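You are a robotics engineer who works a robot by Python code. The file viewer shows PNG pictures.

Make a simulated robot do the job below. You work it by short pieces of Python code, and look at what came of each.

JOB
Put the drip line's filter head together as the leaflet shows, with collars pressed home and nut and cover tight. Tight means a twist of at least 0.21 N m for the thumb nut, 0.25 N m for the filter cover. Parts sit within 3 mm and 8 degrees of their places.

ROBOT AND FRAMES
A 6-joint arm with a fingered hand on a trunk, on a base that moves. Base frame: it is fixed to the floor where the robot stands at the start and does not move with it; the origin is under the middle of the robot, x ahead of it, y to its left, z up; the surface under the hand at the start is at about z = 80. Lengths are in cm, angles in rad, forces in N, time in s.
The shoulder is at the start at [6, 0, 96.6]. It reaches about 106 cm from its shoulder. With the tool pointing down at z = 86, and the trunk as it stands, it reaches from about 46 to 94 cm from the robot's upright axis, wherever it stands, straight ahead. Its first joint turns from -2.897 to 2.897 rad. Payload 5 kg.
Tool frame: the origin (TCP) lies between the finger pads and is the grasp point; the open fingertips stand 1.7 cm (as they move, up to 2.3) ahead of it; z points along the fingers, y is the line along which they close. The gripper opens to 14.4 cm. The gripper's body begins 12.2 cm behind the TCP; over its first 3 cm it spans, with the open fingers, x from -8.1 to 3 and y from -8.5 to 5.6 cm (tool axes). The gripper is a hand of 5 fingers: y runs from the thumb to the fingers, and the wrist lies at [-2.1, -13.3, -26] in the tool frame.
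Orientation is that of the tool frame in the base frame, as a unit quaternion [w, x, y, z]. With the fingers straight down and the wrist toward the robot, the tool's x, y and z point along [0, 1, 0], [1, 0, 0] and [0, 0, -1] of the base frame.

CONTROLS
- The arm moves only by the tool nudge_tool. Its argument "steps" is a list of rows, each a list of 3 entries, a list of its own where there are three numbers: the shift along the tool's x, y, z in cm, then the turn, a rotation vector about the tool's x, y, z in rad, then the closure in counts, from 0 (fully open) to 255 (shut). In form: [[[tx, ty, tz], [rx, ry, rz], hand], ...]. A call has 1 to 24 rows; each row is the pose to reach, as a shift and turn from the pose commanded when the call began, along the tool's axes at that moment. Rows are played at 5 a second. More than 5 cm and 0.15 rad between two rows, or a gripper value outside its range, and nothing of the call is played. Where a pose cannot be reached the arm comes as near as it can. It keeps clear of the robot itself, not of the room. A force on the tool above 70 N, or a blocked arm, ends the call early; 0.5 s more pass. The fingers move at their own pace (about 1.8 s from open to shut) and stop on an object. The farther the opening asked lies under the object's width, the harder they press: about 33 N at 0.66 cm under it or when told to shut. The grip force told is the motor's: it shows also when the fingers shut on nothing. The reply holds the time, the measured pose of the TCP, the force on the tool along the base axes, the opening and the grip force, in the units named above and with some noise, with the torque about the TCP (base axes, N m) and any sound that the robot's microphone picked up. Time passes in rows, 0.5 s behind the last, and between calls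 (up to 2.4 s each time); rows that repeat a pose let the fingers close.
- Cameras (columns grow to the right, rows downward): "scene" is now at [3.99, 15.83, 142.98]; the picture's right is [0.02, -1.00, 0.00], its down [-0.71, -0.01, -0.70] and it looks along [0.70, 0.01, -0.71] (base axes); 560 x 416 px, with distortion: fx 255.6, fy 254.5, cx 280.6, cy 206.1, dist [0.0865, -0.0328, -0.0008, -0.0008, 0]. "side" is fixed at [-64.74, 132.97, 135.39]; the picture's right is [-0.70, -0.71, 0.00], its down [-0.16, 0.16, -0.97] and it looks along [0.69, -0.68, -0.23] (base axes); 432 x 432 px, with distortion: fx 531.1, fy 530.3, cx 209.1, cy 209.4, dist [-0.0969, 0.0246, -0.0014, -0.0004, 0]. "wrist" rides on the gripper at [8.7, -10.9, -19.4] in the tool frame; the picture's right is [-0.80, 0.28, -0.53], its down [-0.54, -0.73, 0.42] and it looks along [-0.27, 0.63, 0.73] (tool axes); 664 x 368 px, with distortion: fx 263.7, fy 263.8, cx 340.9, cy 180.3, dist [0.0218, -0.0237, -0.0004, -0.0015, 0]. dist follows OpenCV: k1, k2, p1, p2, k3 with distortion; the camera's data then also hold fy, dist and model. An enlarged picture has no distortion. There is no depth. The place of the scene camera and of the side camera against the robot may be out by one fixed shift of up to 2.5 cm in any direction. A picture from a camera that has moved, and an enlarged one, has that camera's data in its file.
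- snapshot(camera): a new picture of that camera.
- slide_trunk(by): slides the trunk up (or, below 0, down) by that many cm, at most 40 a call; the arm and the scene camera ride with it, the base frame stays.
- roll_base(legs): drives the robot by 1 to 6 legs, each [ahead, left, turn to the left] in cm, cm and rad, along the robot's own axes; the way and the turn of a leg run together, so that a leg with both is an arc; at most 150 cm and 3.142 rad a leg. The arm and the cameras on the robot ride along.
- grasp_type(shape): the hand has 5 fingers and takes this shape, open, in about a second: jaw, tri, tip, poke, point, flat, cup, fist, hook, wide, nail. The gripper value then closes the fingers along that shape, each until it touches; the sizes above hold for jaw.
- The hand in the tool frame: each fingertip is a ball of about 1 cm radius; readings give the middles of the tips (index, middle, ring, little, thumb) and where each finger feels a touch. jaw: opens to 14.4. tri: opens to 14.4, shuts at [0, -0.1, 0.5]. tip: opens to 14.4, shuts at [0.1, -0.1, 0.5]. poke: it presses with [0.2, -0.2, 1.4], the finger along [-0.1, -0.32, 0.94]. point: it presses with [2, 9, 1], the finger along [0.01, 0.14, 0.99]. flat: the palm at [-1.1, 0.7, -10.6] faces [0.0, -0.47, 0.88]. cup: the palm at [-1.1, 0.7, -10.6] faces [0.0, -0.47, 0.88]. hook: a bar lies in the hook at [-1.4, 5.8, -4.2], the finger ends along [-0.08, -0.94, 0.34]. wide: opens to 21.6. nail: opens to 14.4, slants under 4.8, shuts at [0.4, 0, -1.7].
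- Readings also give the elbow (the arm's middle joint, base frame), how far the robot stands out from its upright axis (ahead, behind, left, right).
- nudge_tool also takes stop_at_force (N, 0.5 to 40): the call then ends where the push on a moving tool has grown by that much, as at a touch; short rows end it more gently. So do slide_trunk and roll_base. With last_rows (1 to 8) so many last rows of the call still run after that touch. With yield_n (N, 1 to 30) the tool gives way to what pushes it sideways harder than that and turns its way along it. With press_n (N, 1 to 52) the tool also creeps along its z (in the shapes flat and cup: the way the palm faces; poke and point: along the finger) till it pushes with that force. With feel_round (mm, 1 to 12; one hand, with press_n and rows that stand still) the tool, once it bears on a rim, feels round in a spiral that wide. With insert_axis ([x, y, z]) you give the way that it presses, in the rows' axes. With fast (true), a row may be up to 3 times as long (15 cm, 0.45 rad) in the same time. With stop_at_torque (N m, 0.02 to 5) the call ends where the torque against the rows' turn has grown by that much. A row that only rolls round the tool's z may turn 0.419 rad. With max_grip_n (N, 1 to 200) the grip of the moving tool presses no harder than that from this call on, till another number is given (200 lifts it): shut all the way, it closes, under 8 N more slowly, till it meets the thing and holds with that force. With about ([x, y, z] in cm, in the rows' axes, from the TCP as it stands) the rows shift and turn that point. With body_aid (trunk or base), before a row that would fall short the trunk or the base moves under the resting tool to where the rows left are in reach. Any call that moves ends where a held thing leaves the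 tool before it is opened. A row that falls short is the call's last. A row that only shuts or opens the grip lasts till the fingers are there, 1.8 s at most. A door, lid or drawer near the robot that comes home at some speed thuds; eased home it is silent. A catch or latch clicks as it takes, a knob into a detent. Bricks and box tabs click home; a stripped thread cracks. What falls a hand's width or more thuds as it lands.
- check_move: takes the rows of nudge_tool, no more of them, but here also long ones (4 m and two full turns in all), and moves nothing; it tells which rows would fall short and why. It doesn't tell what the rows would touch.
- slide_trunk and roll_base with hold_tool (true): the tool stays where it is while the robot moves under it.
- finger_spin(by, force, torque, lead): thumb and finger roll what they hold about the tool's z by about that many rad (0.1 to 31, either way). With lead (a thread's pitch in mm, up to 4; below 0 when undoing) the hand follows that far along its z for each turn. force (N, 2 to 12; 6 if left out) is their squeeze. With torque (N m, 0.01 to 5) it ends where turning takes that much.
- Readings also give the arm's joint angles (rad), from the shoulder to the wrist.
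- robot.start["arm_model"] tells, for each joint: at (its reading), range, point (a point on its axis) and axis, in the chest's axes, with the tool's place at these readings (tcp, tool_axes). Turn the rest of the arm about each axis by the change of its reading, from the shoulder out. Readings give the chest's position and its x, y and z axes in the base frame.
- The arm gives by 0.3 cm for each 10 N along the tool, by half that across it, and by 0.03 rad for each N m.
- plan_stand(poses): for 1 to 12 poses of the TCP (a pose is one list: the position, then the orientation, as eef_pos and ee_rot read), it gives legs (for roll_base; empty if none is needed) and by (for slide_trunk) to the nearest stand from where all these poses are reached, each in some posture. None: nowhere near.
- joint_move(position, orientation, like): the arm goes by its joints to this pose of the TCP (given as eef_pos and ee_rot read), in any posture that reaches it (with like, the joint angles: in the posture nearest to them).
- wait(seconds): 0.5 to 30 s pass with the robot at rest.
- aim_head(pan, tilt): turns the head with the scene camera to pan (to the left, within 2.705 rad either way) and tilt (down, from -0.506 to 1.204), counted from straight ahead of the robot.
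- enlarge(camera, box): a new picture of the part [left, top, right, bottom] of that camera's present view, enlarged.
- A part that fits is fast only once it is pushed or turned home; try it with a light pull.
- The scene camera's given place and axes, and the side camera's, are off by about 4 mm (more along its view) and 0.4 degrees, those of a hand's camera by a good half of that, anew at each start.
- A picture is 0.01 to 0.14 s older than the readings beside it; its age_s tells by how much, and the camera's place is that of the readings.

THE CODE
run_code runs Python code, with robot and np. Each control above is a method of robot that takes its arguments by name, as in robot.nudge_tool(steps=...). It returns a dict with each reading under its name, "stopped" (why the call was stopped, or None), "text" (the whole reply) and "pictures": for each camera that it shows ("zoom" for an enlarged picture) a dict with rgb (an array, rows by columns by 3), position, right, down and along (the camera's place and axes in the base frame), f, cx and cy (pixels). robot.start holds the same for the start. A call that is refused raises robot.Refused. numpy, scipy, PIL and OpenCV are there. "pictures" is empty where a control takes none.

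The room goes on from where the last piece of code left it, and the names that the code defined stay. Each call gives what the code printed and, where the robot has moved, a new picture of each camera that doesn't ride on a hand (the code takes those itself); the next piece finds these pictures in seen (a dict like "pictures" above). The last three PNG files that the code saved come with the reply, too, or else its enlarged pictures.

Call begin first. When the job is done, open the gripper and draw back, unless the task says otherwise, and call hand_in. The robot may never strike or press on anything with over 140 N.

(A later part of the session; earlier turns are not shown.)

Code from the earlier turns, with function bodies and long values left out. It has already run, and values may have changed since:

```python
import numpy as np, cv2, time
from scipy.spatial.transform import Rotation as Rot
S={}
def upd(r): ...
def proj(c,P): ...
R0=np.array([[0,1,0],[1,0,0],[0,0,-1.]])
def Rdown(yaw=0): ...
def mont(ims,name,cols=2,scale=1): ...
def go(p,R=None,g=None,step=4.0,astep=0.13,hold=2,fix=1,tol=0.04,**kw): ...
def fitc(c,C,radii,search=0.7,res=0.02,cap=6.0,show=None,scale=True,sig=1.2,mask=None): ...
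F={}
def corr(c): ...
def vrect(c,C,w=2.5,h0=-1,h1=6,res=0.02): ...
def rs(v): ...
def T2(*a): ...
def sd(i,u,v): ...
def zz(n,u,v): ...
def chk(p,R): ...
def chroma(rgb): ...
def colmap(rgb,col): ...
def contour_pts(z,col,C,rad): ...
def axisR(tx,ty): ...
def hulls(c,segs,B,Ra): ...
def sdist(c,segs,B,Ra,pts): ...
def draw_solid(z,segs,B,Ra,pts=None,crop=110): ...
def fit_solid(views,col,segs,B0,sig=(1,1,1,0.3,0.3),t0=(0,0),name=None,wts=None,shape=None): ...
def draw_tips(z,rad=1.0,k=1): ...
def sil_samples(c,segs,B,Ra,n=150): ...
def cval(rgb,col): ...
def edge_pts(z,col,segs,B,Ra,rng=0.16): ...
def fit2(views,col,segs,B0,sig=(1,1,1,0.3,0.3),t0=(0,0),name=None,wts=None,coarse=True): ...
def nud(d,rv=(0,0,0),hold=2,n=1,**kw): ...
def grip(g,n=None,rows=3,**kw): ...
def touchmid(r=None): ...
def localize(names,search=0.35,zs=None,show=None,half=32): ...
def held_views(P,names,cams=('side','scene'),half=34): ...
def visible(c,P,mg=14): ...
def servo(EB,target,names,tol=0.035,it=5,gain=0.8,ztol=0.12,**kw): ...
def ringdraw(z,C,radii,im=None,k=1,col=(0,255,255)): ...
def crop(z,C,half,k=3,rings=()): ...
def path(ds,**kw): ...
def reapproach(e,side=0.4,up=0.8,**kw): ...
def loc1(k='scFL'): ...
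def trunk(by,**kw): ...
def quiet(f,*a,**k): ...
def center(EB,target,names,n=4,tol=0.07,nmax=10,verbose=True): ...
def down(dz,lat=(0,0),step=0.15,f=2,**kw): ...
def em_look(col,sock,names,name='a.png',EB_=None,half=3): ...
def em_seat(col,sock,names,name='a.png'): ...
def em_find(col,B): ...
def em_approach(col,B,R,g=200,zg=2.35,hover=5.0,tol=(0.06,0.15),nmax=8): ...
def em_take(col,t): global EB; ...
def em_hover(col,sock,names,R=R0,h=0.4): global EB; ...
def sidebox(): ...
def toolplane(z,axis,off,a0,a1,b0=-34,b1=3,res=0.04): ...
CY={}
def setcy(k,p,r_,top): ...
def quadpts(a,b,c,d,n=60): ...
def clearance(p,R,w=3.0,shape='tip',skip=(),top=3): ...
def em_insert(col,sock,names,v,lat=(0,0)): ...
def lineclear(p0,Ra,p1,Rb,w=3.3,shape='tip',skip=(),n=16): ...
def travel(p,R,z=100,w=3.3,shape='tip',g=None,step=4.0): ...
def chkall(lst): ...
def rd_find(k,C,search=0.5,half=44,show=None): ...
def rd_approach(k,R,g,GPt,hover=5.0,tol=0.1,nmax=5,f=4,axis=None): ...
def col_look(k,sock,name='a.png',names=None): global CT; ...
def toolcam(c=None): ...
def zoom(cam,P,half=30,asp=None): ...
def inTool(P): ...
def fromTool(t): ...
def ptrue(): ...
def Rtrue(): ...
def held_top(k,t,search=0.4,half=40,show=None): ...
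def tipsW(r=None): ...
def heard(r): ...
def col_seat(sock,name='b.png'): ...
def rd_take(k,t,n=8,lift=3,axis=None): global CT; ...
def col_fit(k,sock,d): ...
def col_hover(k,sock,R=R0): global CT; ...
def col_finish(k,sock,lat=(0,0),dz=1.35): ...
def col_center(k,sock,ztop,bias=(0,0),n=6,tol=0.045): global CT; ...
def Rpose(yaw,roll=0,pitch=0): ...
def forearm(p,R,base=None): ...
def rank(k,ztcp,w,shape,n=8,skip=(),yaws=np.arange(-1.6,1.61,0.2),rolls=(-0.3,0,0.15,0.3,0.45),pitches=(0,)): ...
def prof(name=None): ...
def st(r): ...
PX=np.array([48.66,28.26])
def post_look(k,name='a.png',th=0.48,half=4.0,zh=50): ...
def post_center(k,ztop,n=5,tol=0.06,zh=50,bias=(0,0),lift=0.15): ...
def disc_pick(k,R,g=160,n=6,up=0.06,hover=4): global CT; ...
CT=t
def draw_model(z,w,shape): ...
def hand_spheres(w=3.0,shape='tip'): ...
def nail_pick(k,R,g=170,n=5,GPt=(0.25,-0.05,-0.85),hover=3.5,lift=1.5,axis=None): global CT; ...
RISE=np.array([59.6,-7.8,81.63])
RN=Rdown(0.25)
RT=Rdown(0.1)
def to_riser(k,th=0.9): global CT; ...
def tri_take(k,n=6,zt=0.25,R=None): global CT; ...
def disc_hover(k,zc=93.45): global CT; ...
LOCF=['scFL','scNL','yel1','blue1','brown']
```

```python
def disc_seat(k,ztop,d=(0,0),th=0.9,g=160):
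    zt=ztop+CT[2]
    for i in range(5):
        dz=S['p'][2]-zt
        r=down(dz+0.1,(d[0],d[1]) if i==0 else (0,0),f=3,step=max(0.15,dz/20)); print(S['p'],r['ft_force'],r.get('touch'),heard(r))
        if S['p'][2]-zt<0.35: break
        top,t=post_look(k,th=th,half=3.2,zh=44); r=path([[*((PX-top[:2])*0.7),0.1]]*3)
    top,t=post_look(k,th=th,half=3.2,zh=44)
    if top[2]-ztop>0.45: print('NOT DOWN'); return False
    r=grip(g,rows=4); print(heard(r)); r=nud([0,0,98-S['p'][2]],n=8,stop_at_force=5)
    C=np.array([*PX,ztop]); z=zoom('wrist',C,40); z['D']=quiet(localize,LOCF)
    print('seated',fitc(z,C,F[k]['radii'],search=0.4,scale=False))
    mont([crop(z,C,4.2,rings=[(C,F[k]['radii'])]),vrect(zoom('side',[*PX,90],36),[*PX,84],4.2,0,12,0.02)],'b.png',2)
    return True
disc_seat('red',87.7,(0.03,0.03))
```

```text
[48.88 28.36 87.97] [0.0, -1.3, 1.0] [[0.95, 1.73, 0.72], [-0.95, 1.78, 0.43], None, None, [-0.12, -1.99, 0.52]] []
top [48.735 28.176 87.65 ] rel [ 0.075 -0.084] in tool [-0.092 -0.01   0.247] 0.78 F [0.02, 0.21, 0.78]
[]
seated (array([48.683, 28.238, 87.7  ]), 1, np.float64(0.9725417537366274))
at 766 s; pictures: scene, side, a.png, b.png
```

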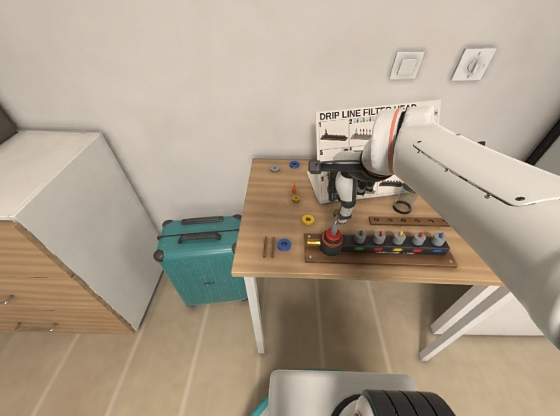

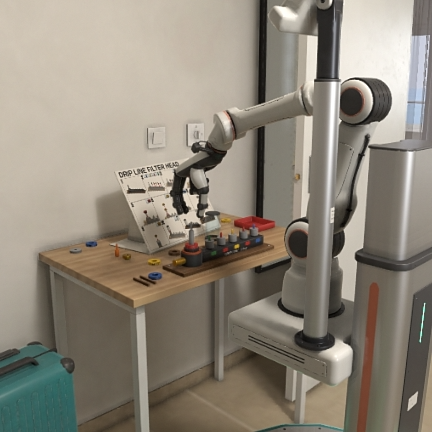

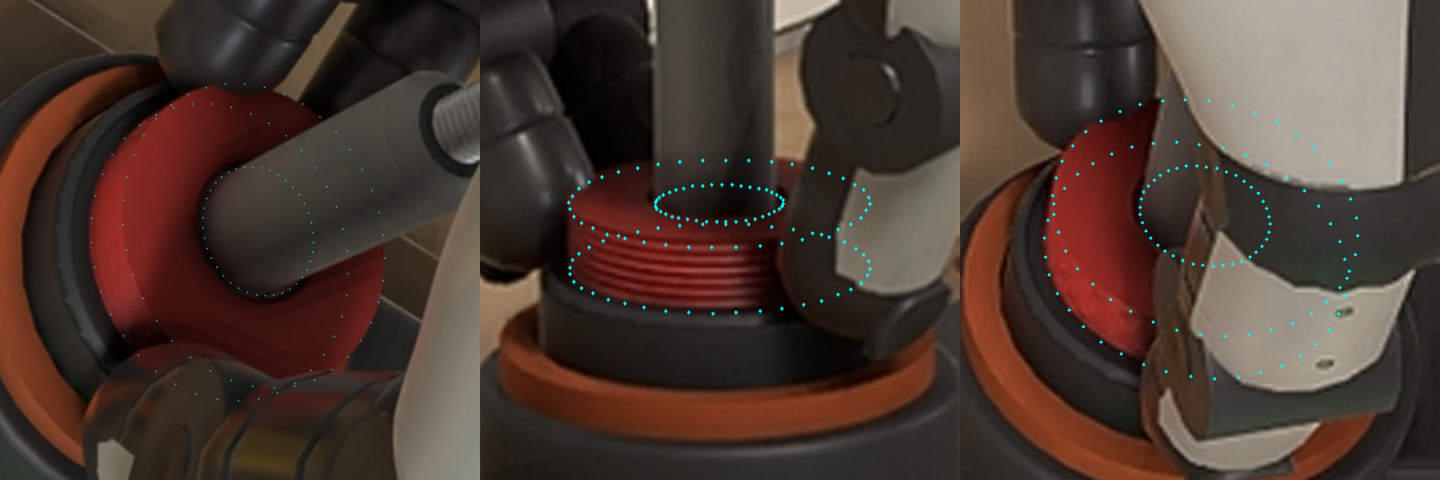

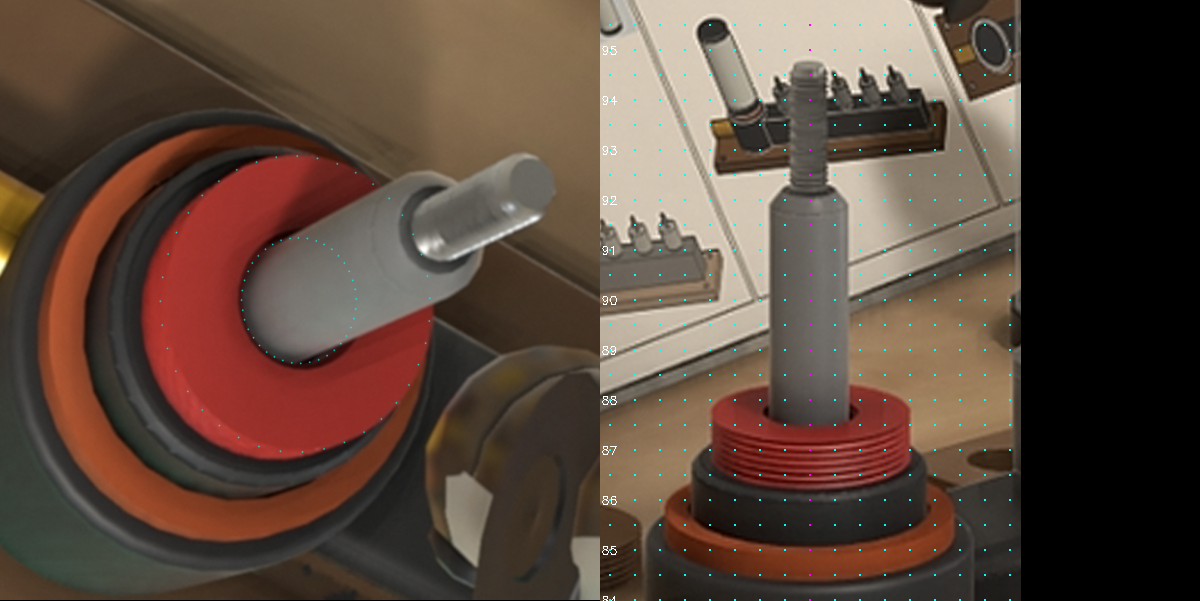

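```python
setcy('stack',PX,2.05,87.75)
for k in ('yel1','yelR','blue1','blueR','blueFarL','plate'):
    F[k]['C'][2]=max(F[k]['C'][2],80.98) if k!='plate' else F[k]['C'][2]
    print(k,[(round(float(y_),1),)+clearance([*(F[k]['C']-Rdown(y_)@[0.25,0,0])[:2],79.35],Rdown(y_),4.7,'nail',skip=(k,),top=1)[0] for y_ in np.arange(-1.6,1.7,0.2)])
```

```text
yel1 [(-1.6, 'shoulder', 0.8), (-1.4, 'shoulder', 0.7), (-1.2, 'shoulder', 1.3), (-1.0, 'shoulder', 2.1), (-0.8, 'board', 1.1), (-0.6, 'board', -0.1), (-0.4, 'board', -0.8), (-0.2, 'board', -0.9), (-0.0, 'board', -0.9), (0.2, 'board', -0.8), (0.4, 'board', -0.6), (0.6, 'board', 0.0), (0.8, 'board', 0.9), (1.0, 'board', 2.0), (1.2, 'nut', 2.9), (1.4, 'brown', 2.0), (1.6, 'brown', 1.5)]
yelR [(-1.6, 'leaf', -0.8), (-1.4, 'leaf', -0.9), (-1.2, 'leaf', -1.4), (-1.0, 'leaf', 0.9), (-0.8, 'tray', 0.1), (-0.6, 'tray', -0.6), (-0.4, 'tray', -1.1), (-0.2, 'tray', -1.3), (-0.0, 'tray', -1.3), (0.2, 'tray', -1.1), (0.4, 'tray', -0.6), (0.6, 'tray', 0.1), (0.8, 'tray', 1.0), (1.0, 'tray', 2.1), (1.2, 'leaf', 2.8), (1.4, 'leaf', 2.0), (1.6, 'leaf', 1.2)]
blue1 [(-1.6, 'strip_1_9', -1.0), (-1.4, 'strip_1_8', -1.0), (-1.2, 'strip_1_6', -1.0), (-1.0, 'strip_1_5', -1.0), (-0.8, 'strip_1_3', -0.9), (-0.6, 'strip_1_0', -0.6), (-0.4, 'strip_1_0', 0.1), (-0.2, 'strip_1_0', 1.0), (-0.0, 'strip_1_2', 1.7), (0.2, 'strip_1_15', 1.1), (0.4, 'strip_1_15', 0.3), (0.6, 'strip_1_15', -0.4), (0.8, 'strip_1_15', -0.8), (1.0, 'strip_1_13', -1.0), (1.2, 'strip_1_11', -1.0), (1.4, 'board', -1.0), (1.6, 'board', -1.0)]
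blueR [(-1.6, 'wall', -5.5), (-1.4, 'leaf', -4.1), (-1.2, 'leaf', -2.6), (-1.0, 'leaf', -0.9), (-0.8, 'wall', -1.2), (-0.6, 'wall', -2.0), (-0.4, 'wall', -2.6), (-0.2, 'wall', -2.9), (-0.0, 'wall', -2.9), (0.2, 'wall', -2.7), (0.4, 'wall', -2.3), (0.6, 'wall', -3.0), (0.8, 'wall', -3.5), (1.0, 'wall', -3.7), (1.2, 'wall', -3.6), (1.4, 'wall', -3.2), (1.6, 'wall', -3.2)]
blueFarL [(-1.6, 'wall', -4.9), (-1.4, 'wall', -2.5), (-1.2, 'plate', -0.4), (-1.0, 'plate', 0.1), (-0.8, 'wall', -0.6), (-0.6, 'wall', -1.4), (-0.4, 'wall', -2.0), (-0.2, 'wall', -2.3), (-0.0, 'wall', -2.3), (0.2, 'leaf', -3.7), (0.4, 'leaf', -4.9), (0.6, 'leaf', -5.1), (0.8, 'leaf', -5.3), (1.0, 'leaf', -4.1), (1.2, 'wall', -2.9), (1.4, 'wall', -2.6), (1.6, 'wall', -2.6)]
plate [(-1.6, 'wall', -2.1), (-1.4, 'blueFarL', 0.2), (-1.2, 'blueFarL', 0.2), (-1.0, 'blueFarL', 0.5), (-0.8, 'blueFarL', 1.2), (-0.6, 'wall', 1.4), (-0.4, 'wall', 0.8), (-0.2, 'wall', 0.5), (-0.0, 'wall', 0.5), (0.2, 'wall', 0.8), (0.4, 'wall', 1.1), (0.6, 'leaf', -0.5), (0.8, 'leaf', -3.0), (1.0, 'leaf', -4.3), (1.2, 'leaf', -2.5), (1.4, 'leaf', -0.1), (1.6, 'blueFarL', -0.4)]
at 766 s; pictures: none, as the robot has not moved
```

```python
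print(RN,RT,RISE)
k='yel1'
for yaw in (1.2,1.0,-1.0,-0.8):
    R=Rdown(yaw); p=np.array([*F[k]['C'][:2],80.0])
    print(yaw,clearance(p,R,5.0,'nail',skip=(k,)),forearm(p,R)); print(chk(p+[0,0,8],R))
print(CY['stack'])
```

```text
[[-0.247  0.969  0.   ]
 [ 0.969  0.247  0.   ]
 [ 0.     0.    -1.   ]] [[-0.1    0.995  0.   ]
 [ 0.995  0.1    0.   ]
 [ 0.     0.    -1.   ]] [59.6  -7.8  81.63]
1.2 [('board', 3.0), ('brown', 3.3), ('nut', 3.5)] 17.9
every row is in reach
fingertips at the last pose, as now bent (base frame): [[60.0, 37.9, 87.4], [62.3, 37.1, 87.4], [62.7, 32.0, 95.9], [64.2, 31.2, 96.8], [58.4, 30.6, 87.6]]
1.0 [('board', 1.9), ('shoulder', 3.0), ('leaf', 3.2)] 20.0
every row is in reach
fingertips at the last pose, as now bent (base frame): [[60.7, 37.8, 87.4], [62.8, 36.6, 87.4], [62.2, 31.4, 95.9], [63.5, 30.3, 96.8], [57.7, 30.9, 87.6]]
-1.0 [('shoulder', 2.6), ('board', 2.7), ('oring', 2.8)] 24.9
every row is in reach
fingertips at the last pose, as now bent (base frame): [[62.8, 31.7, 87.4], [60.8, 30.4, 87.4], [56.3, 33.1, 95.9], [54.8, 32.4, 96.8], [57.7, 37.3, 87.6]]
-0.8 [('board', 1.6), ('blue1', 3.0), ('shoulder', 3.1)] 25.6
every row is in reach
fingertips at the last pose, as now bent (base frame): [[63.2, 32.4, 87.4], [61.5, 30.6, 87.4], [56.6, 32.4, 95.9], [55.2, 31.4, 96.8], [57.1, 36.8, 87.6]]
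(np.float64(48.66), np.float64(28.26), 2.05, 87.75)
at 766 s; pictures: scene, side
```

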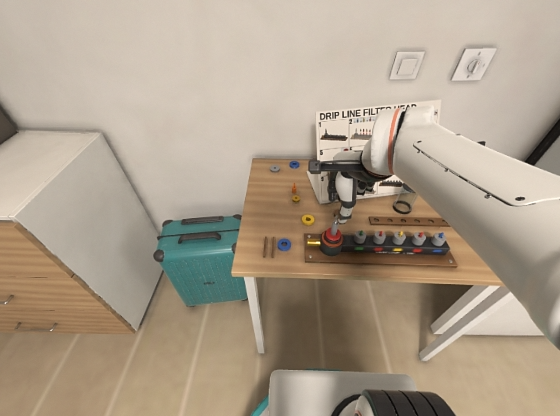

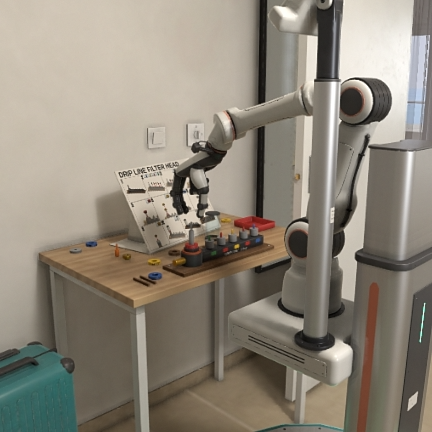

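```python
k='yel1'; R=Rdown(1.2); C=F[k]['C']
r=travel(C,R,z=99,w=5.3,shape='tri'); st(r)
r=upd(robot.grasp_type(shape='nail')); r=grip(163,rows=10); r=grip(170,rows=5); st(r)
print([clearance([C[0],C[1],z],R,5,'nail',skip=(k,)) for z in (95,90,85,80)])
r=go([C[0],C[1],88],R,fix=0,step=2.5)
t=nail_pick(k,R)
```

```text
160 [59.85 33.89 98.95] 5.23 0.1 [-0.1, 0.15, 0.46] None [1.2, 3.58, 0.64] [-0.04, -3.8, 0.38]
170 [59.85 33.9  98.93] 4.45 0.0 [-0.1, 0.05, -0.11] None [0.2, 3.41, -1.66] [0.18, -3.53, -1.64]
[[('rod', 7.8), ('post', 8.6), ('leaf', 9.8)], [('post', 6.9), ('rod', 7.1), ('stack', 7.2)], [('shoulder', 4.9), ('oring', 5.1), ('neck', 5.4)], [('board', 3.0), ('brown', 3.3), ('nut', 3.5)]]
hover [59.853 34.043 80.98 ] [ 0.033 -0.017  0.   ] 1.24
 in tool [ 0.204 -0.048 -0.656] 1.22
 in tool [ 0.303 -0.125 -0.89 ] 1.28
STOPPED stopped in row 10: the force on the tool changed by as much as was asked; the commanded pose now lies on the row's line, as far along as the tool got
170 [60.25 34.04 79.5 ] 4.52 0.0 [-0.32, 0.27, 2.18] [[0.73, 2.93, -0.52], None, None, None, None] [0.2, 3.41, -1.66] [0.18, -3.54, -1.74]
[ 0.374 -0.058 -1.463]
255 [60.4  33.95 79.38] 3.48 4.6 [0.05, -0.09, 1.83] [[0.56, 2.01, -1.32], None, None, None, [0.45, -2.01, -1.56]] [0.31, 2.64, -1.54] [0.27, -2.96, -1.85]
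255 [60.39 33.97 79.37] 3.5 5.2 [0.28, -0.47, 2.84] [[0.46, 1.99, -1.29], None, None, None, [0.42, -2.01, -1.48]] [0.38, 2.74, -1.67] [0.27, -2.96, -1.85]
255 [60.32 33.81 80.91] 3.42 2.8 [0.05, 0.27, 0.19] [[0.47, 1.91, -1.32], None, None, None, [0.45, -1.99, -1.34]] [0.21, 2.69, -1.62] [0.25, -2.97, -1.7]
255 [60.32 33.81 80.91] 3.42 3.4 [0.07, -0.23, -0.08] [[0.45, 1.89, -1.3], None, None, None, [0.5, -2.03, -1.34]] [0.21, 2.69, -1.62] [0.25, -2.97, -1.7]
[ 0.571 -0.207 -1.538] 1.1405896862154117
at 793 s; pictures: scene, side, a.png, c.png
```

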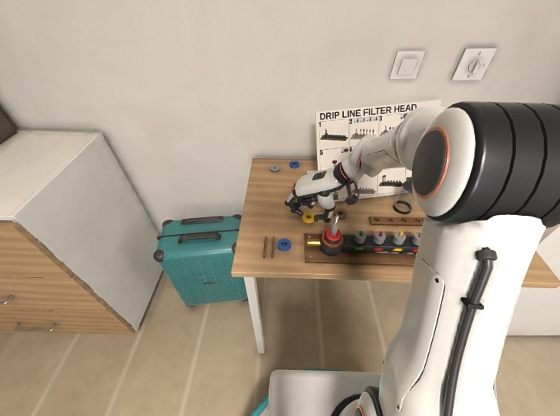

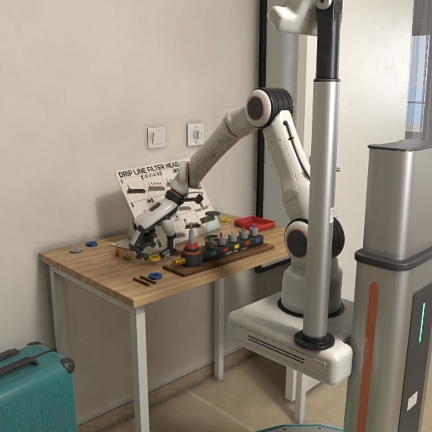

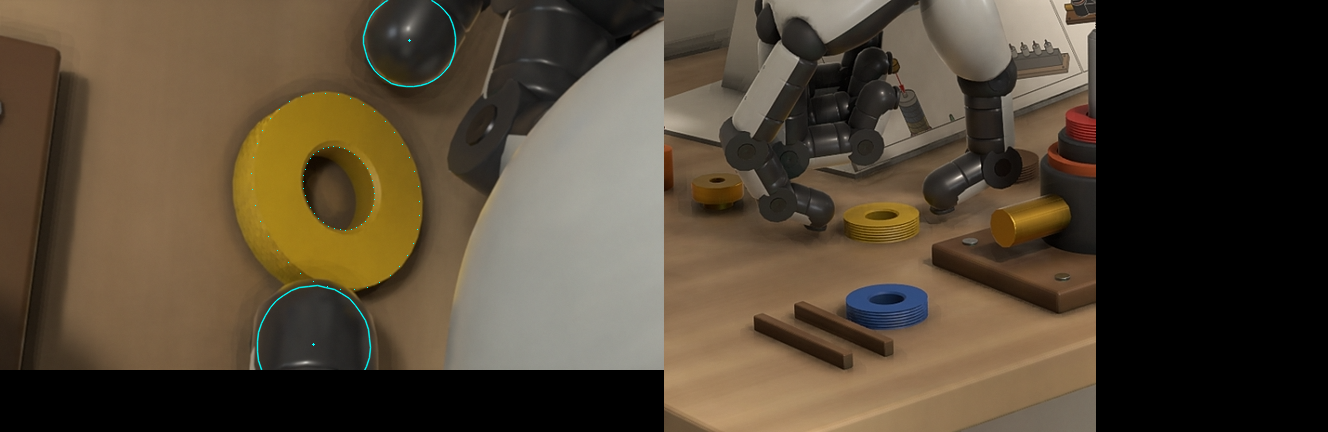

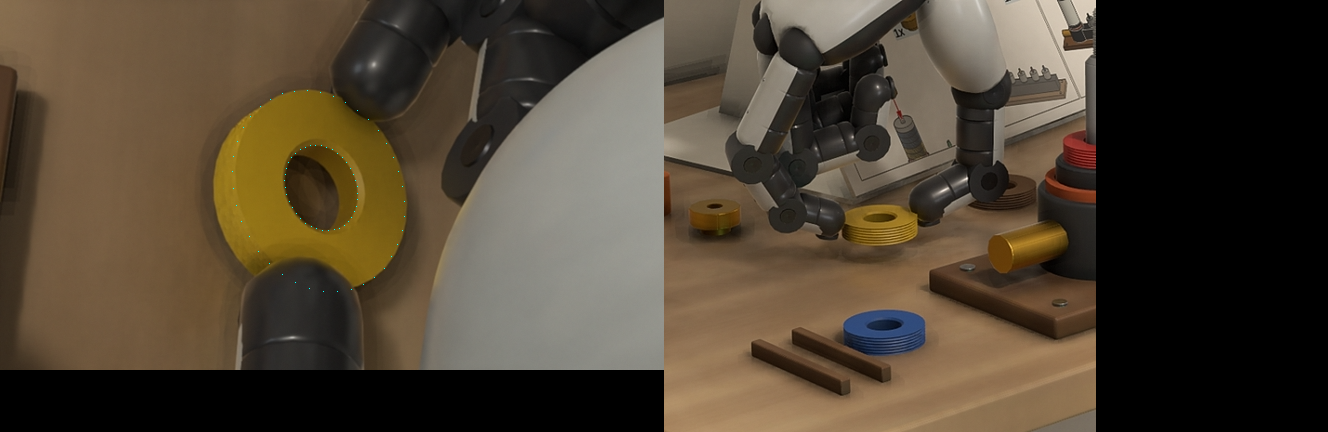

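```python
k='yel1'
LOCF=['scFL','scNL','blue1','brown','c1']
if to_riser(k,th=0.9)>0.8: t=tri_take(k,zt=0.25)
```

```text
path ('cover', 8.8)
255 [59.9  -8.27 80.65] 3.38 2.9 [0.7, 0.22, -0.32] [[0.43, 1.91, -1.27], None, None, None, [0.46, -1.97, -1.25]] [0.21, 2.69, -1.62] [0.25, -2.97, -1.7]
STOPPED stopped in row 7: the force on the tool changed by as much as was asked; the commanded pose now lies on the row's line, as far along as the tool got
255 [59.88 -8.25 80.28] 3.4 2.8 None [[0.41, 1.88, -1.42], None, None, None, [0.5, -2.03, -1.48]] [0.21, 2.69, -1.62] [0.29, -2.88, -1.78]
on strip [59.646 -7.751 81.63 ] 1.4978749834385594
hover [59.743 -7.893 81.63 ] [ 0.097 -0.142  0.   ] 1.4
 in tool [-0.106 -0.077  0.112] 1.43
255 [59.72 -7.77 81.79] 3.13 4.5 [0.08, -0.04, 0.13] [[0.87, 1.69, 0.64], [-0.94, 1.89, 0.61], None, None, [-0.13, -1.85, 0.51]] [1.19, 2.5, 0.55] [0.06, -2.78, 0.46]
255 [59.76 -7.65 83.85] 3.14 3.7 [0.26, -0.09, -0.01] [[0.82, 1.73, 0.67], [-0.82, 1.95, 0.51], None, None, [-0.19, -1.92, 0.5]] [1.19, 2.5, 0.55] [0.06, -2.78, 0.46]
255 [59.75 -7.65 83.83] 3.14 4.5 [0.0, -0.07, -0.06] [[0.9, 1.72, 0.55], [-0.92, 1.89, 0.52], None, None, [-0.12, -1.95, 0.48]] [1.19, 2.5, 0.55] [0.06, -2.78, 0.46]
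[-0.154  0.003  0.116] 1.2191239993995402
at 820 s; pictures: scene, side, b.png, a.png, c.png
```

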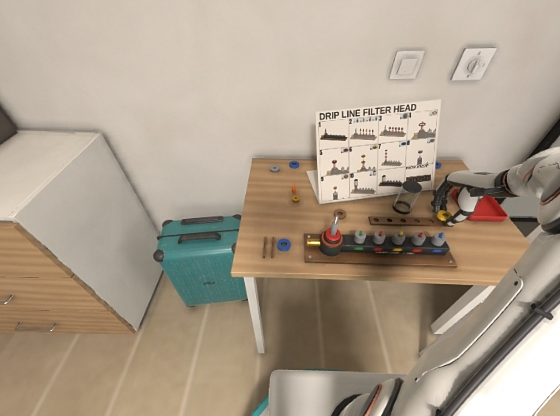

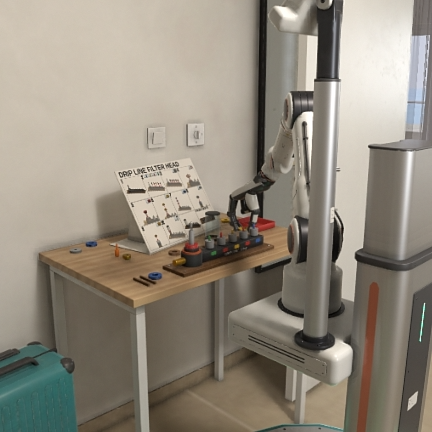

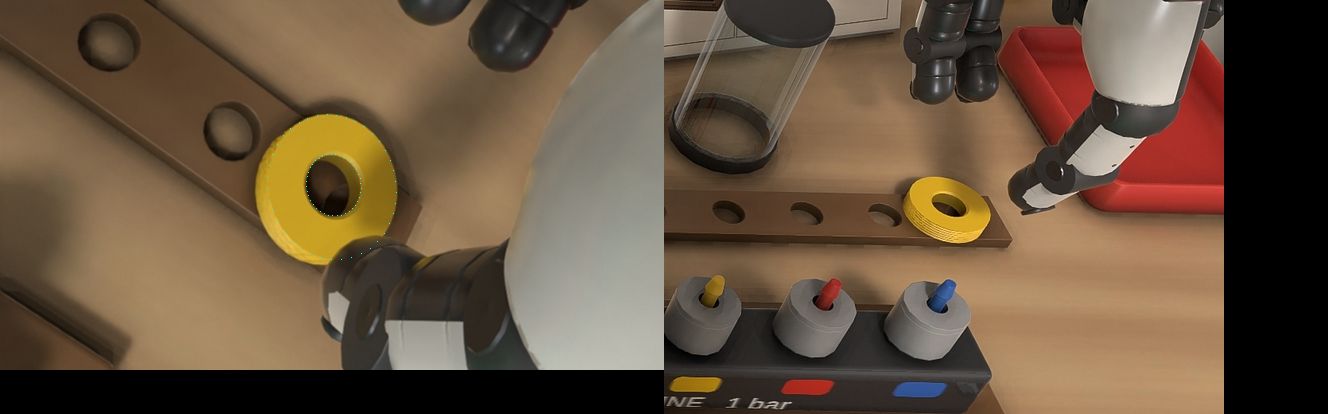

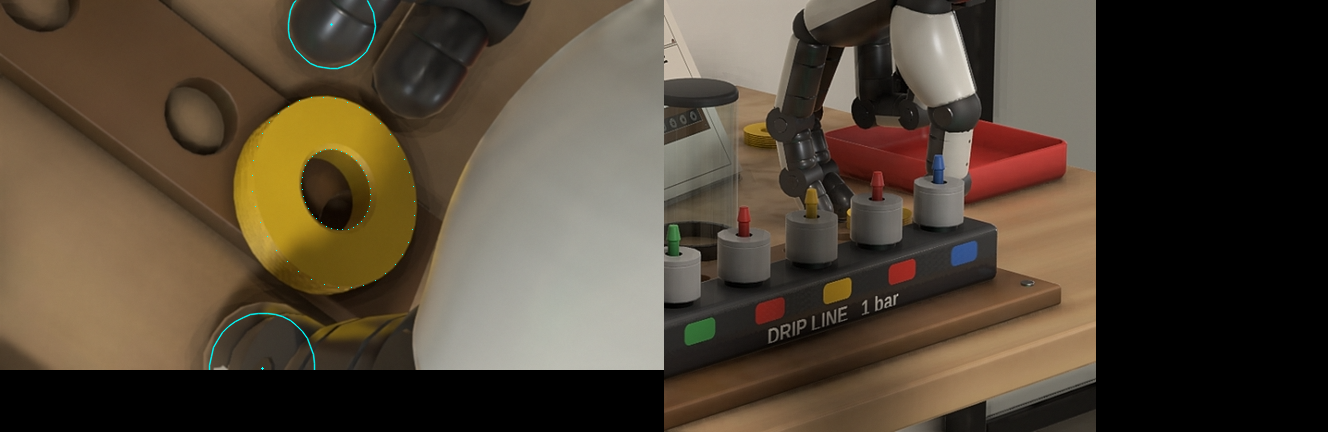

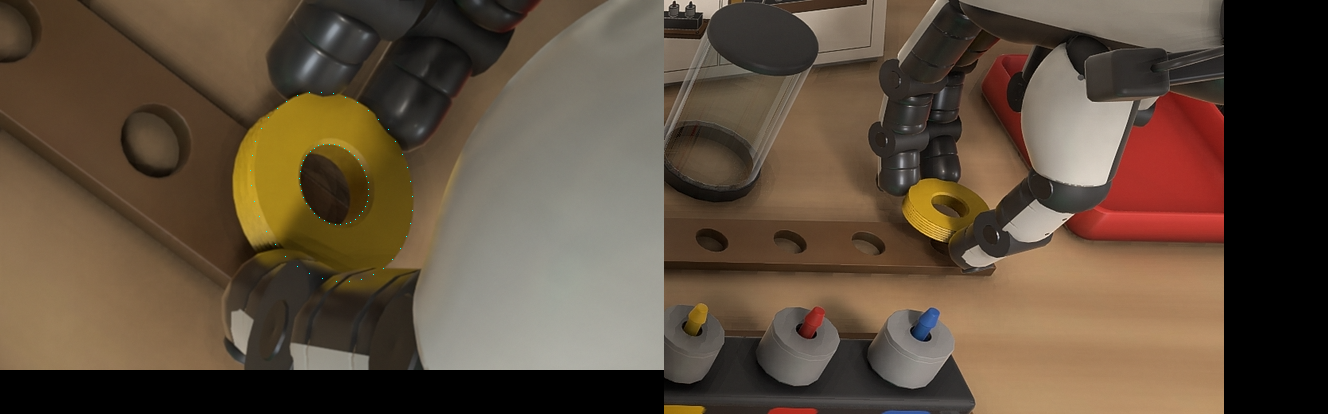

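```python
o=disc_hover(k); print(o)
```

```text
255 [48.82 28.44 97.33] 3.04 4.5 [0.22, 0.38, -0.13] [[0.9, 1.69, 0.63], [-0.88, 1.91, 0.44], None, None, [-0.18, -1.94, 0.5]] [1.16, 2.54, 0.58] [-0.02, -2.8, 0.48]
[-0.154  0.003  0.116] -> [-0.156 -0.026  0.116] 0.9148690600247719
e [-0.194 -0.006 -0.035]
 err [-0.04  -0.081 -0.072] mean [-0.04  -0.081 -0.072] 0.86
 err [0.006 0.05  0.051] mean [0.003 0.025 0.025] 0.83
top [48.654 28.21  93.4  ] rel [-0.006 -0.05 ] in tool [-0.142 -0.018  0.116] 0.88 F [0.2, 0.3, 0.1]
(array([48.654, 28.21 , 93.4  ]), array([0.003, 0.025, 0.025]))
at 831 s; pictures: scene, side, a.png
```

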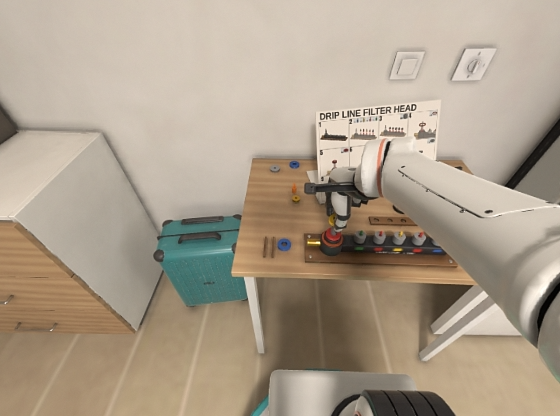

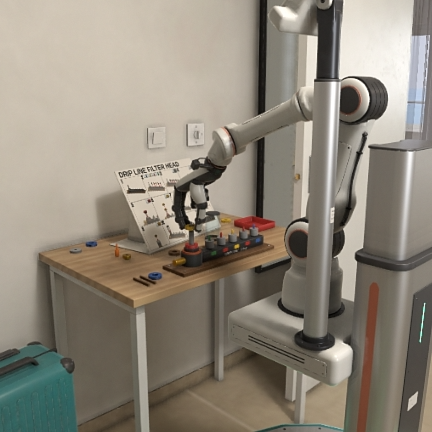

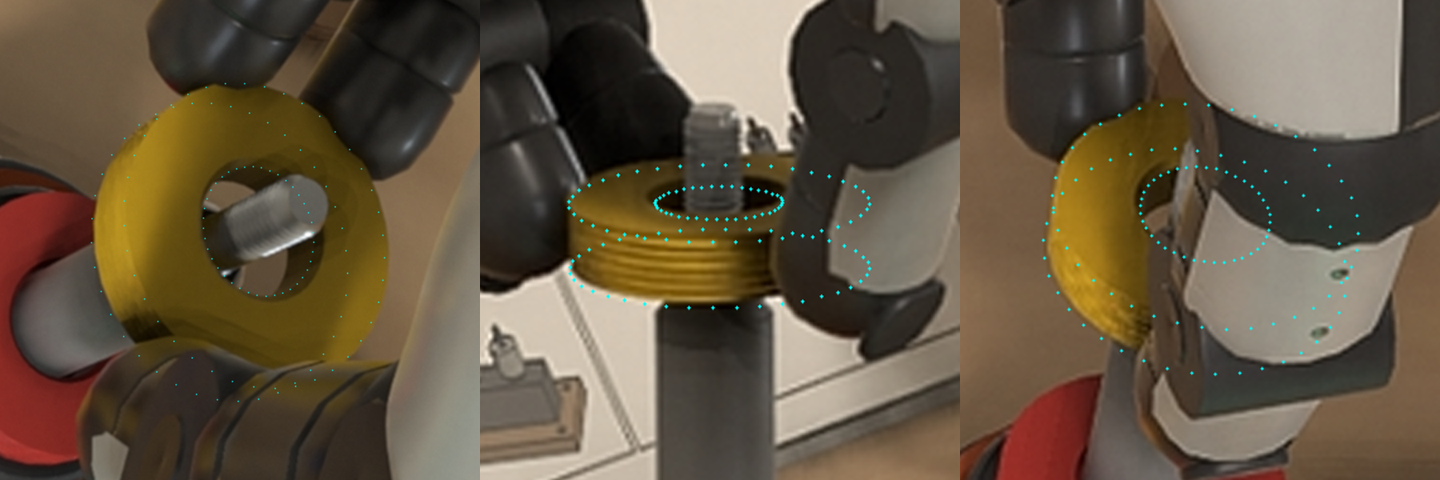

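```python
ok=disc_seat(k,88.6,(0.02,0.04)); print(ok)
if ok: setcy('stack',PX,2.05,88.65)
```

```text
[48.66 28.52 88.71] [0.6, 0.8, 1.8] [[0.87, 1.69, 0.58], [-0.91, 1.96, 0.51], None, None, [-0.1, -1.9, 0.46]] []
top [48.726 28.171 88.536] rel [ 0.066 -0.089] in tool [-0.213  0.063  0.117] 0.82 F [-0.44, 1.2, 2.34]
[]
seated (array([48.678, 28.21 , 88.6  ]), 1, np.float64(0.9954417091515455))
True
at 842 s; pictures: scene, side, a.png, b.png
```

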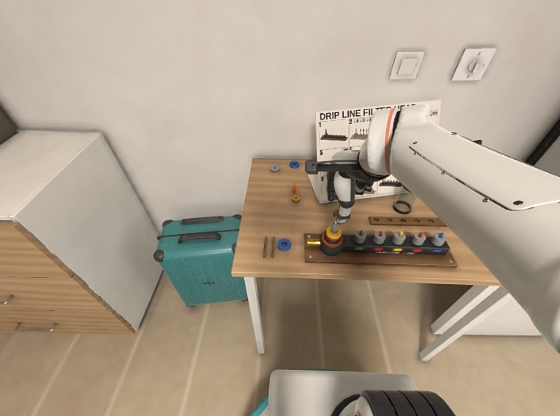

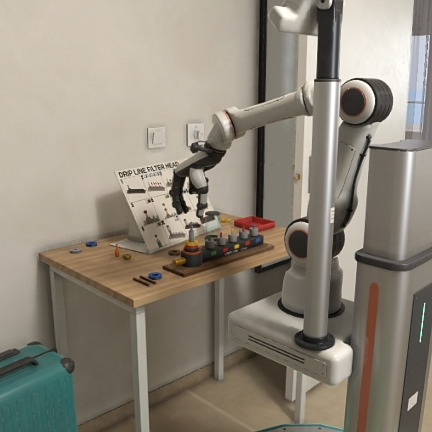

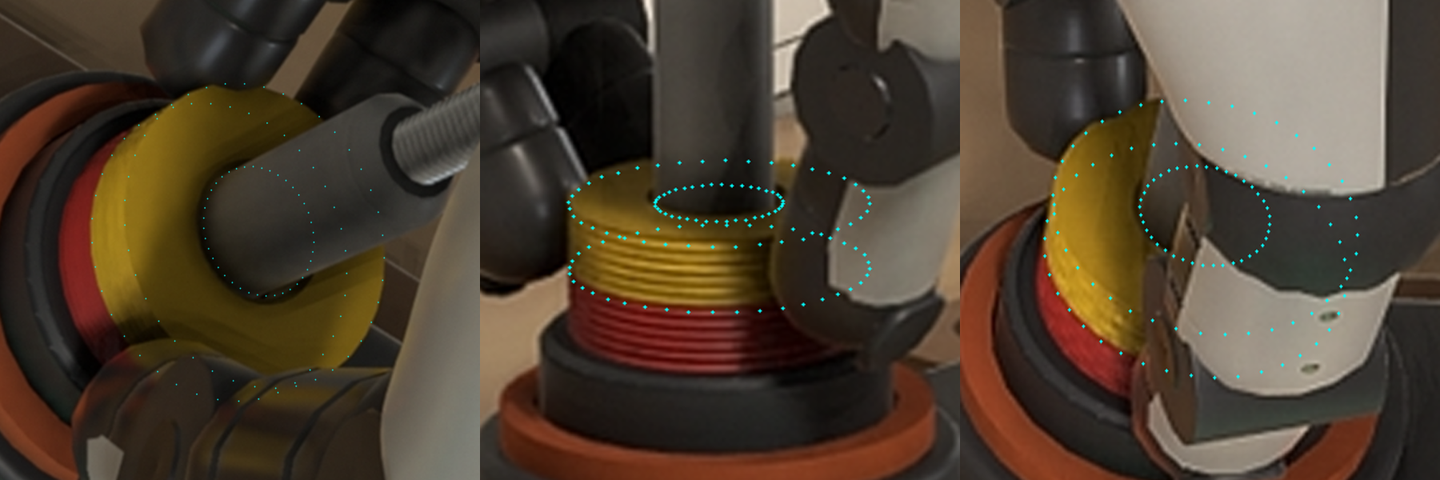

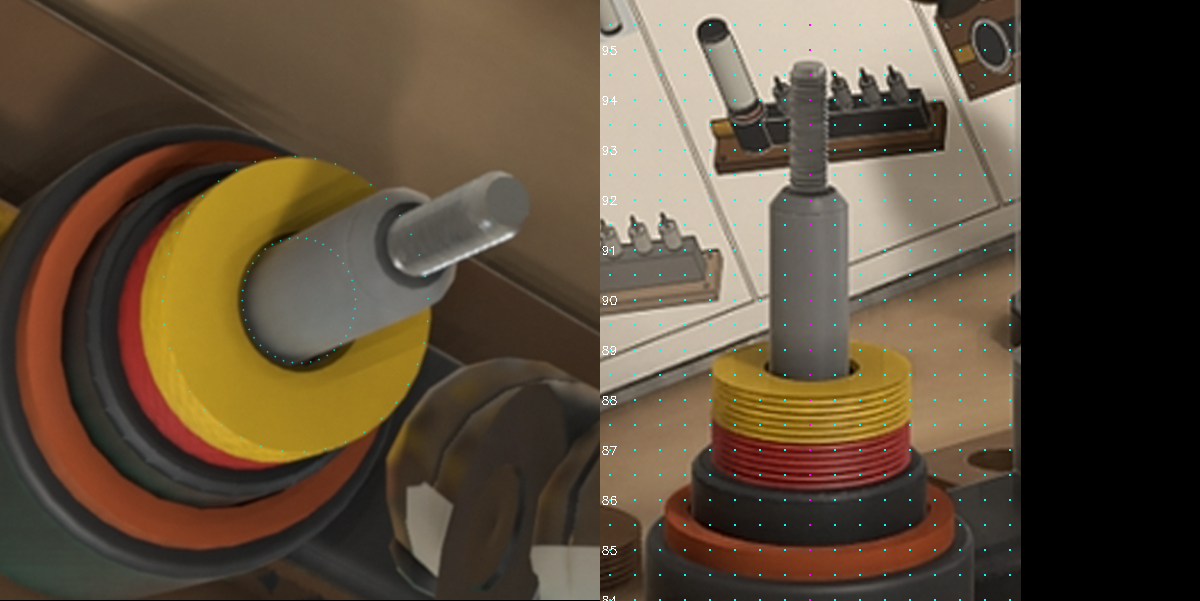

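```python
k='yelR'
def pose7(p,R):
    q=Rot.from_matrix(R).as_quat(); return [*map(float,p),float(q[3]),float(q[0]),float(q[1]),float(q[2])]
for yaw in (1.2,1.1,1.0,0.8,-0.6,-0.8,-1.0,-1.2):
    R=Rdown(yaw); p=np.array([*F[k]['C'][:2],79.4])
    print(yaw,clearance(p,R,5.0,'nail',skip=(k,)),forearm(p,R,base=(6,0)))
R=Rdown(1.1); p=np.array([*F[k]['C'][:2],79.4])
print(robot.plan_stand(poses=[pose7(p,R),pose7(p+[0,0,19],R),pose7([59.6,-7.8,80],RN)])['text'])
print(S['r']['text'])
```

```text
1.2 [('leaf', 2.5), ('blueR', 3.0), ('tray', 3.0)] 20.2
1.1 [('tray', 2.4), ('blueR', 2.9), ('leaf', 2.9)] 20.4
1.0 [('tray', 1.8), ('blueR', 2.8), ('leaf', 3.3)] 20.4
0.8 [('tray', 0.8), ('blueR', 2.9), ('leaf', 4.1)] 20.3
-0.6 [('tray', -0.6), ('blueR', 3.5), ('leaf', 3.6)] 13.5
-0.8 [('tray', 0.3), ('leaf', 2.5), ('blueR', 4.6)] 11.9
-1.0 [('leaf', 0.8), ('tray', 1.6), ('blueR', 5.6)] 10.0
-1.2 [('leaf', -1.6), ('tray', 2.2), ('blueR', 6.4)] 7.9
legs: [[30.0, -15.0, 0.0], [0.0, 0.0, 0.262]]
by: 20.0
time: 842.0
eef_pos: [48.6, 28.52, 98.01]
ee_rot: [0.002, 0.708, 0.706, -0.001]
ft_force: [0.6, 0.7, 0.4]
mean force: [-0.21, -0.09, 0.65]
ft_torque: [0.01, -0.02, -0.04]
gripper_width: 5.35
grasp_force: 0.0
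shape: tri
fingertips: [[1.23, 3.7, 0.62], [-1.24, 3.72, 0.5], [-3.6, -1.05, -7.9], [-5.25, -1.23, -8.65], [0.0, -3.83, 0.44]]
joint angles: [-0.019, -0.435, 0.0, 2.279, -0.22, 0.756, -0.166]
elbow: [-5.33, 25.91, 131.42]
joints allow a turn about the tool's z of: [3.84, 0.0]
trunk travel left (down, up): [-38.6, 20.4]
robot x, y, heading: [0.08, 26.17, -0.006]
stands out: [57.5, 31.9, 31.9, 31.9]
chest position: [0.13, 26.11, 97.68]
chest axes: [[1.0, -0.0047, -0.0002], [0.0047, 1.0, -0.0004], [0.0002, 0.0004, 1.0]]
head pan, tilt: [0.017, 0.791]
at 842 s; pictures: scene, side
```

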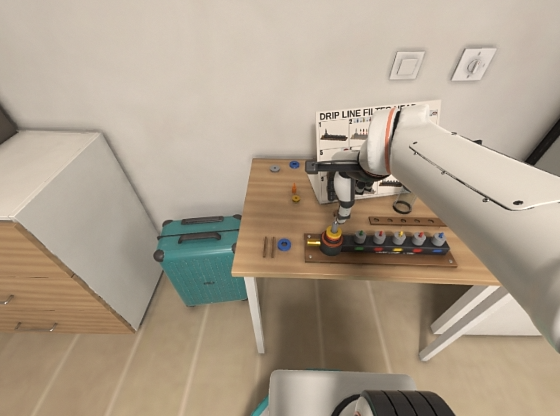

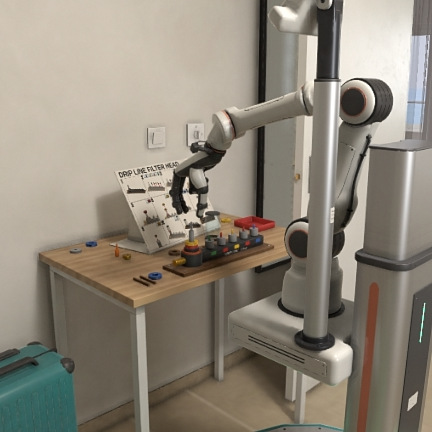

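```python
def chkb(p,R,base=(0,0),tz=0):
    b=np.array(S['r']['robot x, y, heading'][:2]); d=np.array([b[0]-base[0],b[1]-base[1],-tz])
    return chk(np.array(p)+d,R).split('\nfingertips')[0]
R=Rdown(1.1); p=np.array([*F['yelR']['C'][:2],79.4])
for base in [(0,0),(4,0)]:
    for tz in (0,10):
        print(base,tz,chkb(p,R,base,tz)); print('   up',chkb(p+[0,0,15],R,base,tz))
print(robot.start['arm_model'])
```

```text
(0, 0) 0 would fall short: row 1 (row 1: the arm is stretched; short by 1.2 cm and 0.035 rad; no clear posture reaches the last pose from here; it does with the base 10.0 cm ahead and 0.0 to the left; it does with the tool turned by [-0.122, -0.227, 0.0] rad about the base axes; with body_aid the robot looks for a place from which the rows are in reach)
   up would fall short: row 1 (row 1: the arm is stretched; short by 3.4 cm and 0.087 rad; no clear posture reaches the last pose from here; it does with the base 10.0 cm ahead and 0.0 to the left and the trunk moved by 15.0; it does with the tool turned by [0.157, -0.506, 0.0] rad about the base axes; with body_aid the robot looks for a place from which the rows are in reach)
(0, 0) 10 would fall short: row 1 (row 1: the arm is stretched; short by 0.8 cm and 0.017 rad; no clear posture reaches the last pose from here; it does with the base 10.0 cm ahead and 0.0 to the left; it does with the tool turned by [-0.122, -0.227, 0.0] rad about the base axes; with body_aid the robot looks for a place from which the rows are in reach)
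   up would fall short: row 1 (row 1: the arm is stretched; short by 1.7 cm and 0.035 rad; no clear posture reaches the last pose from here; it does with the base 10.0 cm ahead and 0.0 to the left; it does with the tool turned by [0.157, -0.506, 0.0] rad about the base axes; with body_aid the robot looks for a place from which the rows are in reach)
(4, 0) 0 every row is in reach
   up would fall short: row 1 (row 1: the arm is stretched; short by 0.6 cm and 0.017 rad; the last pose is in reach with the trunk moved by 5.0 cm; with body_aid the robot looks for a place from which the rows are in reach)
(4, 0) 10 every row is in reach
   up every row is in reach
{'at': [-0.29706, -0.24557, 0.0, 1.61199, -0.58032, 1.36747, -0.06894], 'range': [[-2.86234, 2.86234], [-1.46608, 2.05949], [0.0, 0.0], [0.03491, 2.56563], [-2.86234, 2.86234], [-2.86234, 2.86234], [-3.00197, 3.00197]], 'point': [[5.97, -0.05, -17.14], [5.96, -0.06, 0.03], [3.49, -0.82, 10.32], [1.36, -1.49, 35.29], [12.89, 2.04, 41.79], [39.01, 10.03, 47.47], [43.22, 10.03, 41.88]], 'axis': [[0.0004, 0.0006, -1.0], [-0.2926, 0.9562, 0.0005], [0.0, 0.0, 0.0], [-0.2926, 0.9562, 0.0005], [0.9362, 0.2864, 0.2035], [0.3486, 0.8642, -0.3627], [0.6021, 0.0007, -0.7984]], 'slides': [False, False, False, False, False, False, False], 'tcp': [52.35, 12.18, 21.45], 'tool_axes': [[-0.0001, 1.0, 0.0008], [1.0, 0.0001, 0.0004], [0.0004, 0.0008, -1.0]]}
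at 842 s; pictures: scene, side
```

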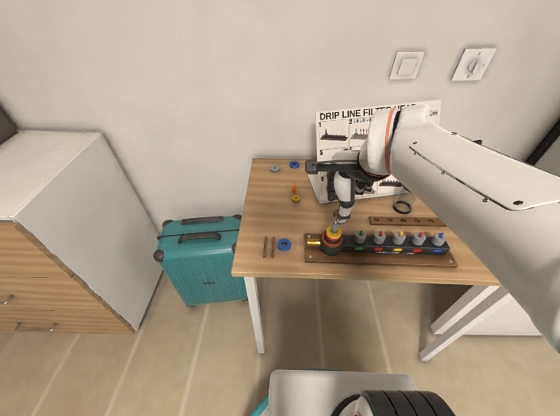

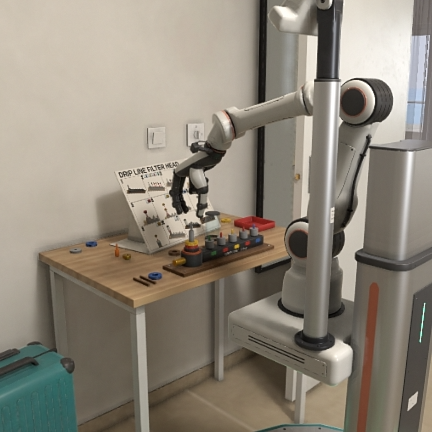

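```python
r=go([55,20,102],R0,fix=0,step=2.5)
r=upd(robot.aim_head(pan=-1.0,tilt=1.1))
c=robot.snapshot(camera='scene')['pictures']['scene']
from PIL import Image, ImageDraw
im=Image.fromarray(c['rgb']).resize((1120,832),Image.LANCZOS); d=ImageDraw.Draw(im); cc=corr(dict(c,name='scene')) if False else c
im.save('a.png')
```

```text
at 845 s; pictures: scene, side, a.png
```

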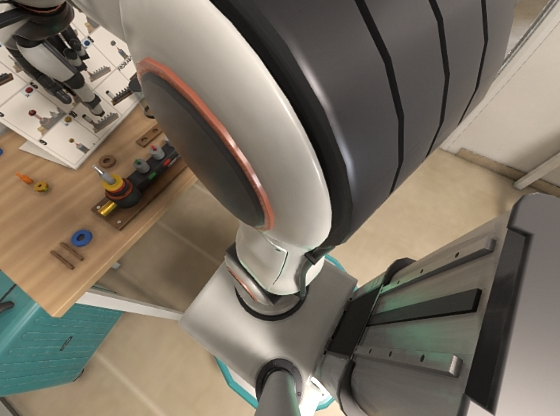

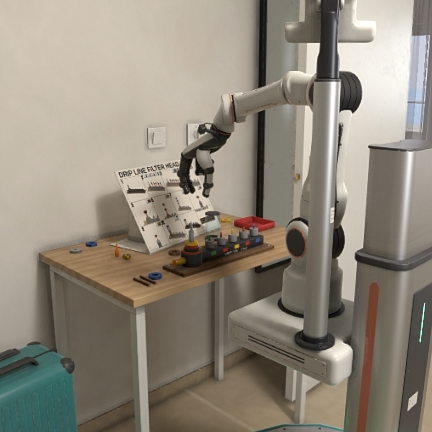

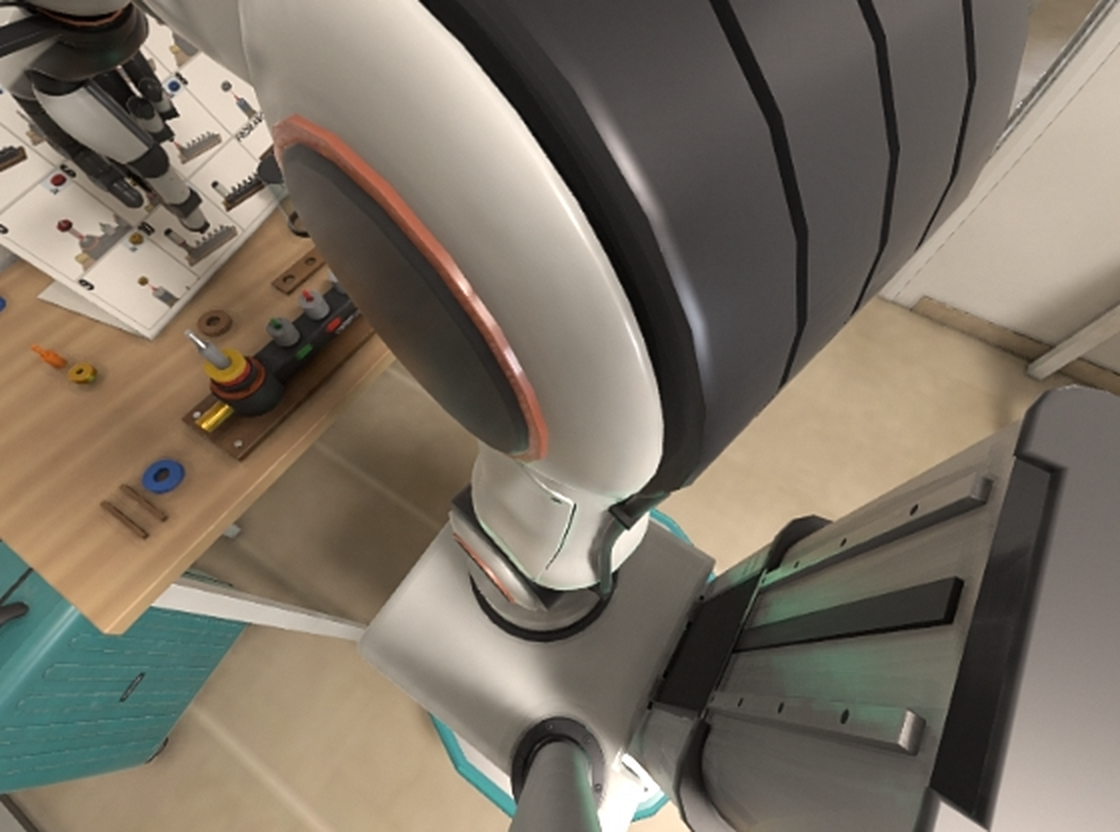

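```python
r=upd(robot.aim_head(pan=0.017,tilt=0.791))
c0=dict(robot.start['pictures']['scene'],cam='scene'); c0=corr(c0)
im=Image.fromarray(c0['rgb']).resize((1120,832),Image.LANCZOS); d=ImageDraw.Draw(im)
for x in range(20,100,10):
    for y in range(-80,60,10):
        uv=proj(c0,[x,y,0])[0]*2
        if 0<uv[0]<1120 and 0<uv[1]<832:
            d.ellipse([uv[0]-2,uv[1]-2,uv[0]+2,uv[1]+2],fill=(255,0,0))
            if x in(20,40,60) and y%20==0: d.text((uv[0]+3,uv[1]),f'{x},{y}',fill=(0,0,255))
im.save('a.png')
```

```text
at 847 s; pictures: scene, side, a.png
```

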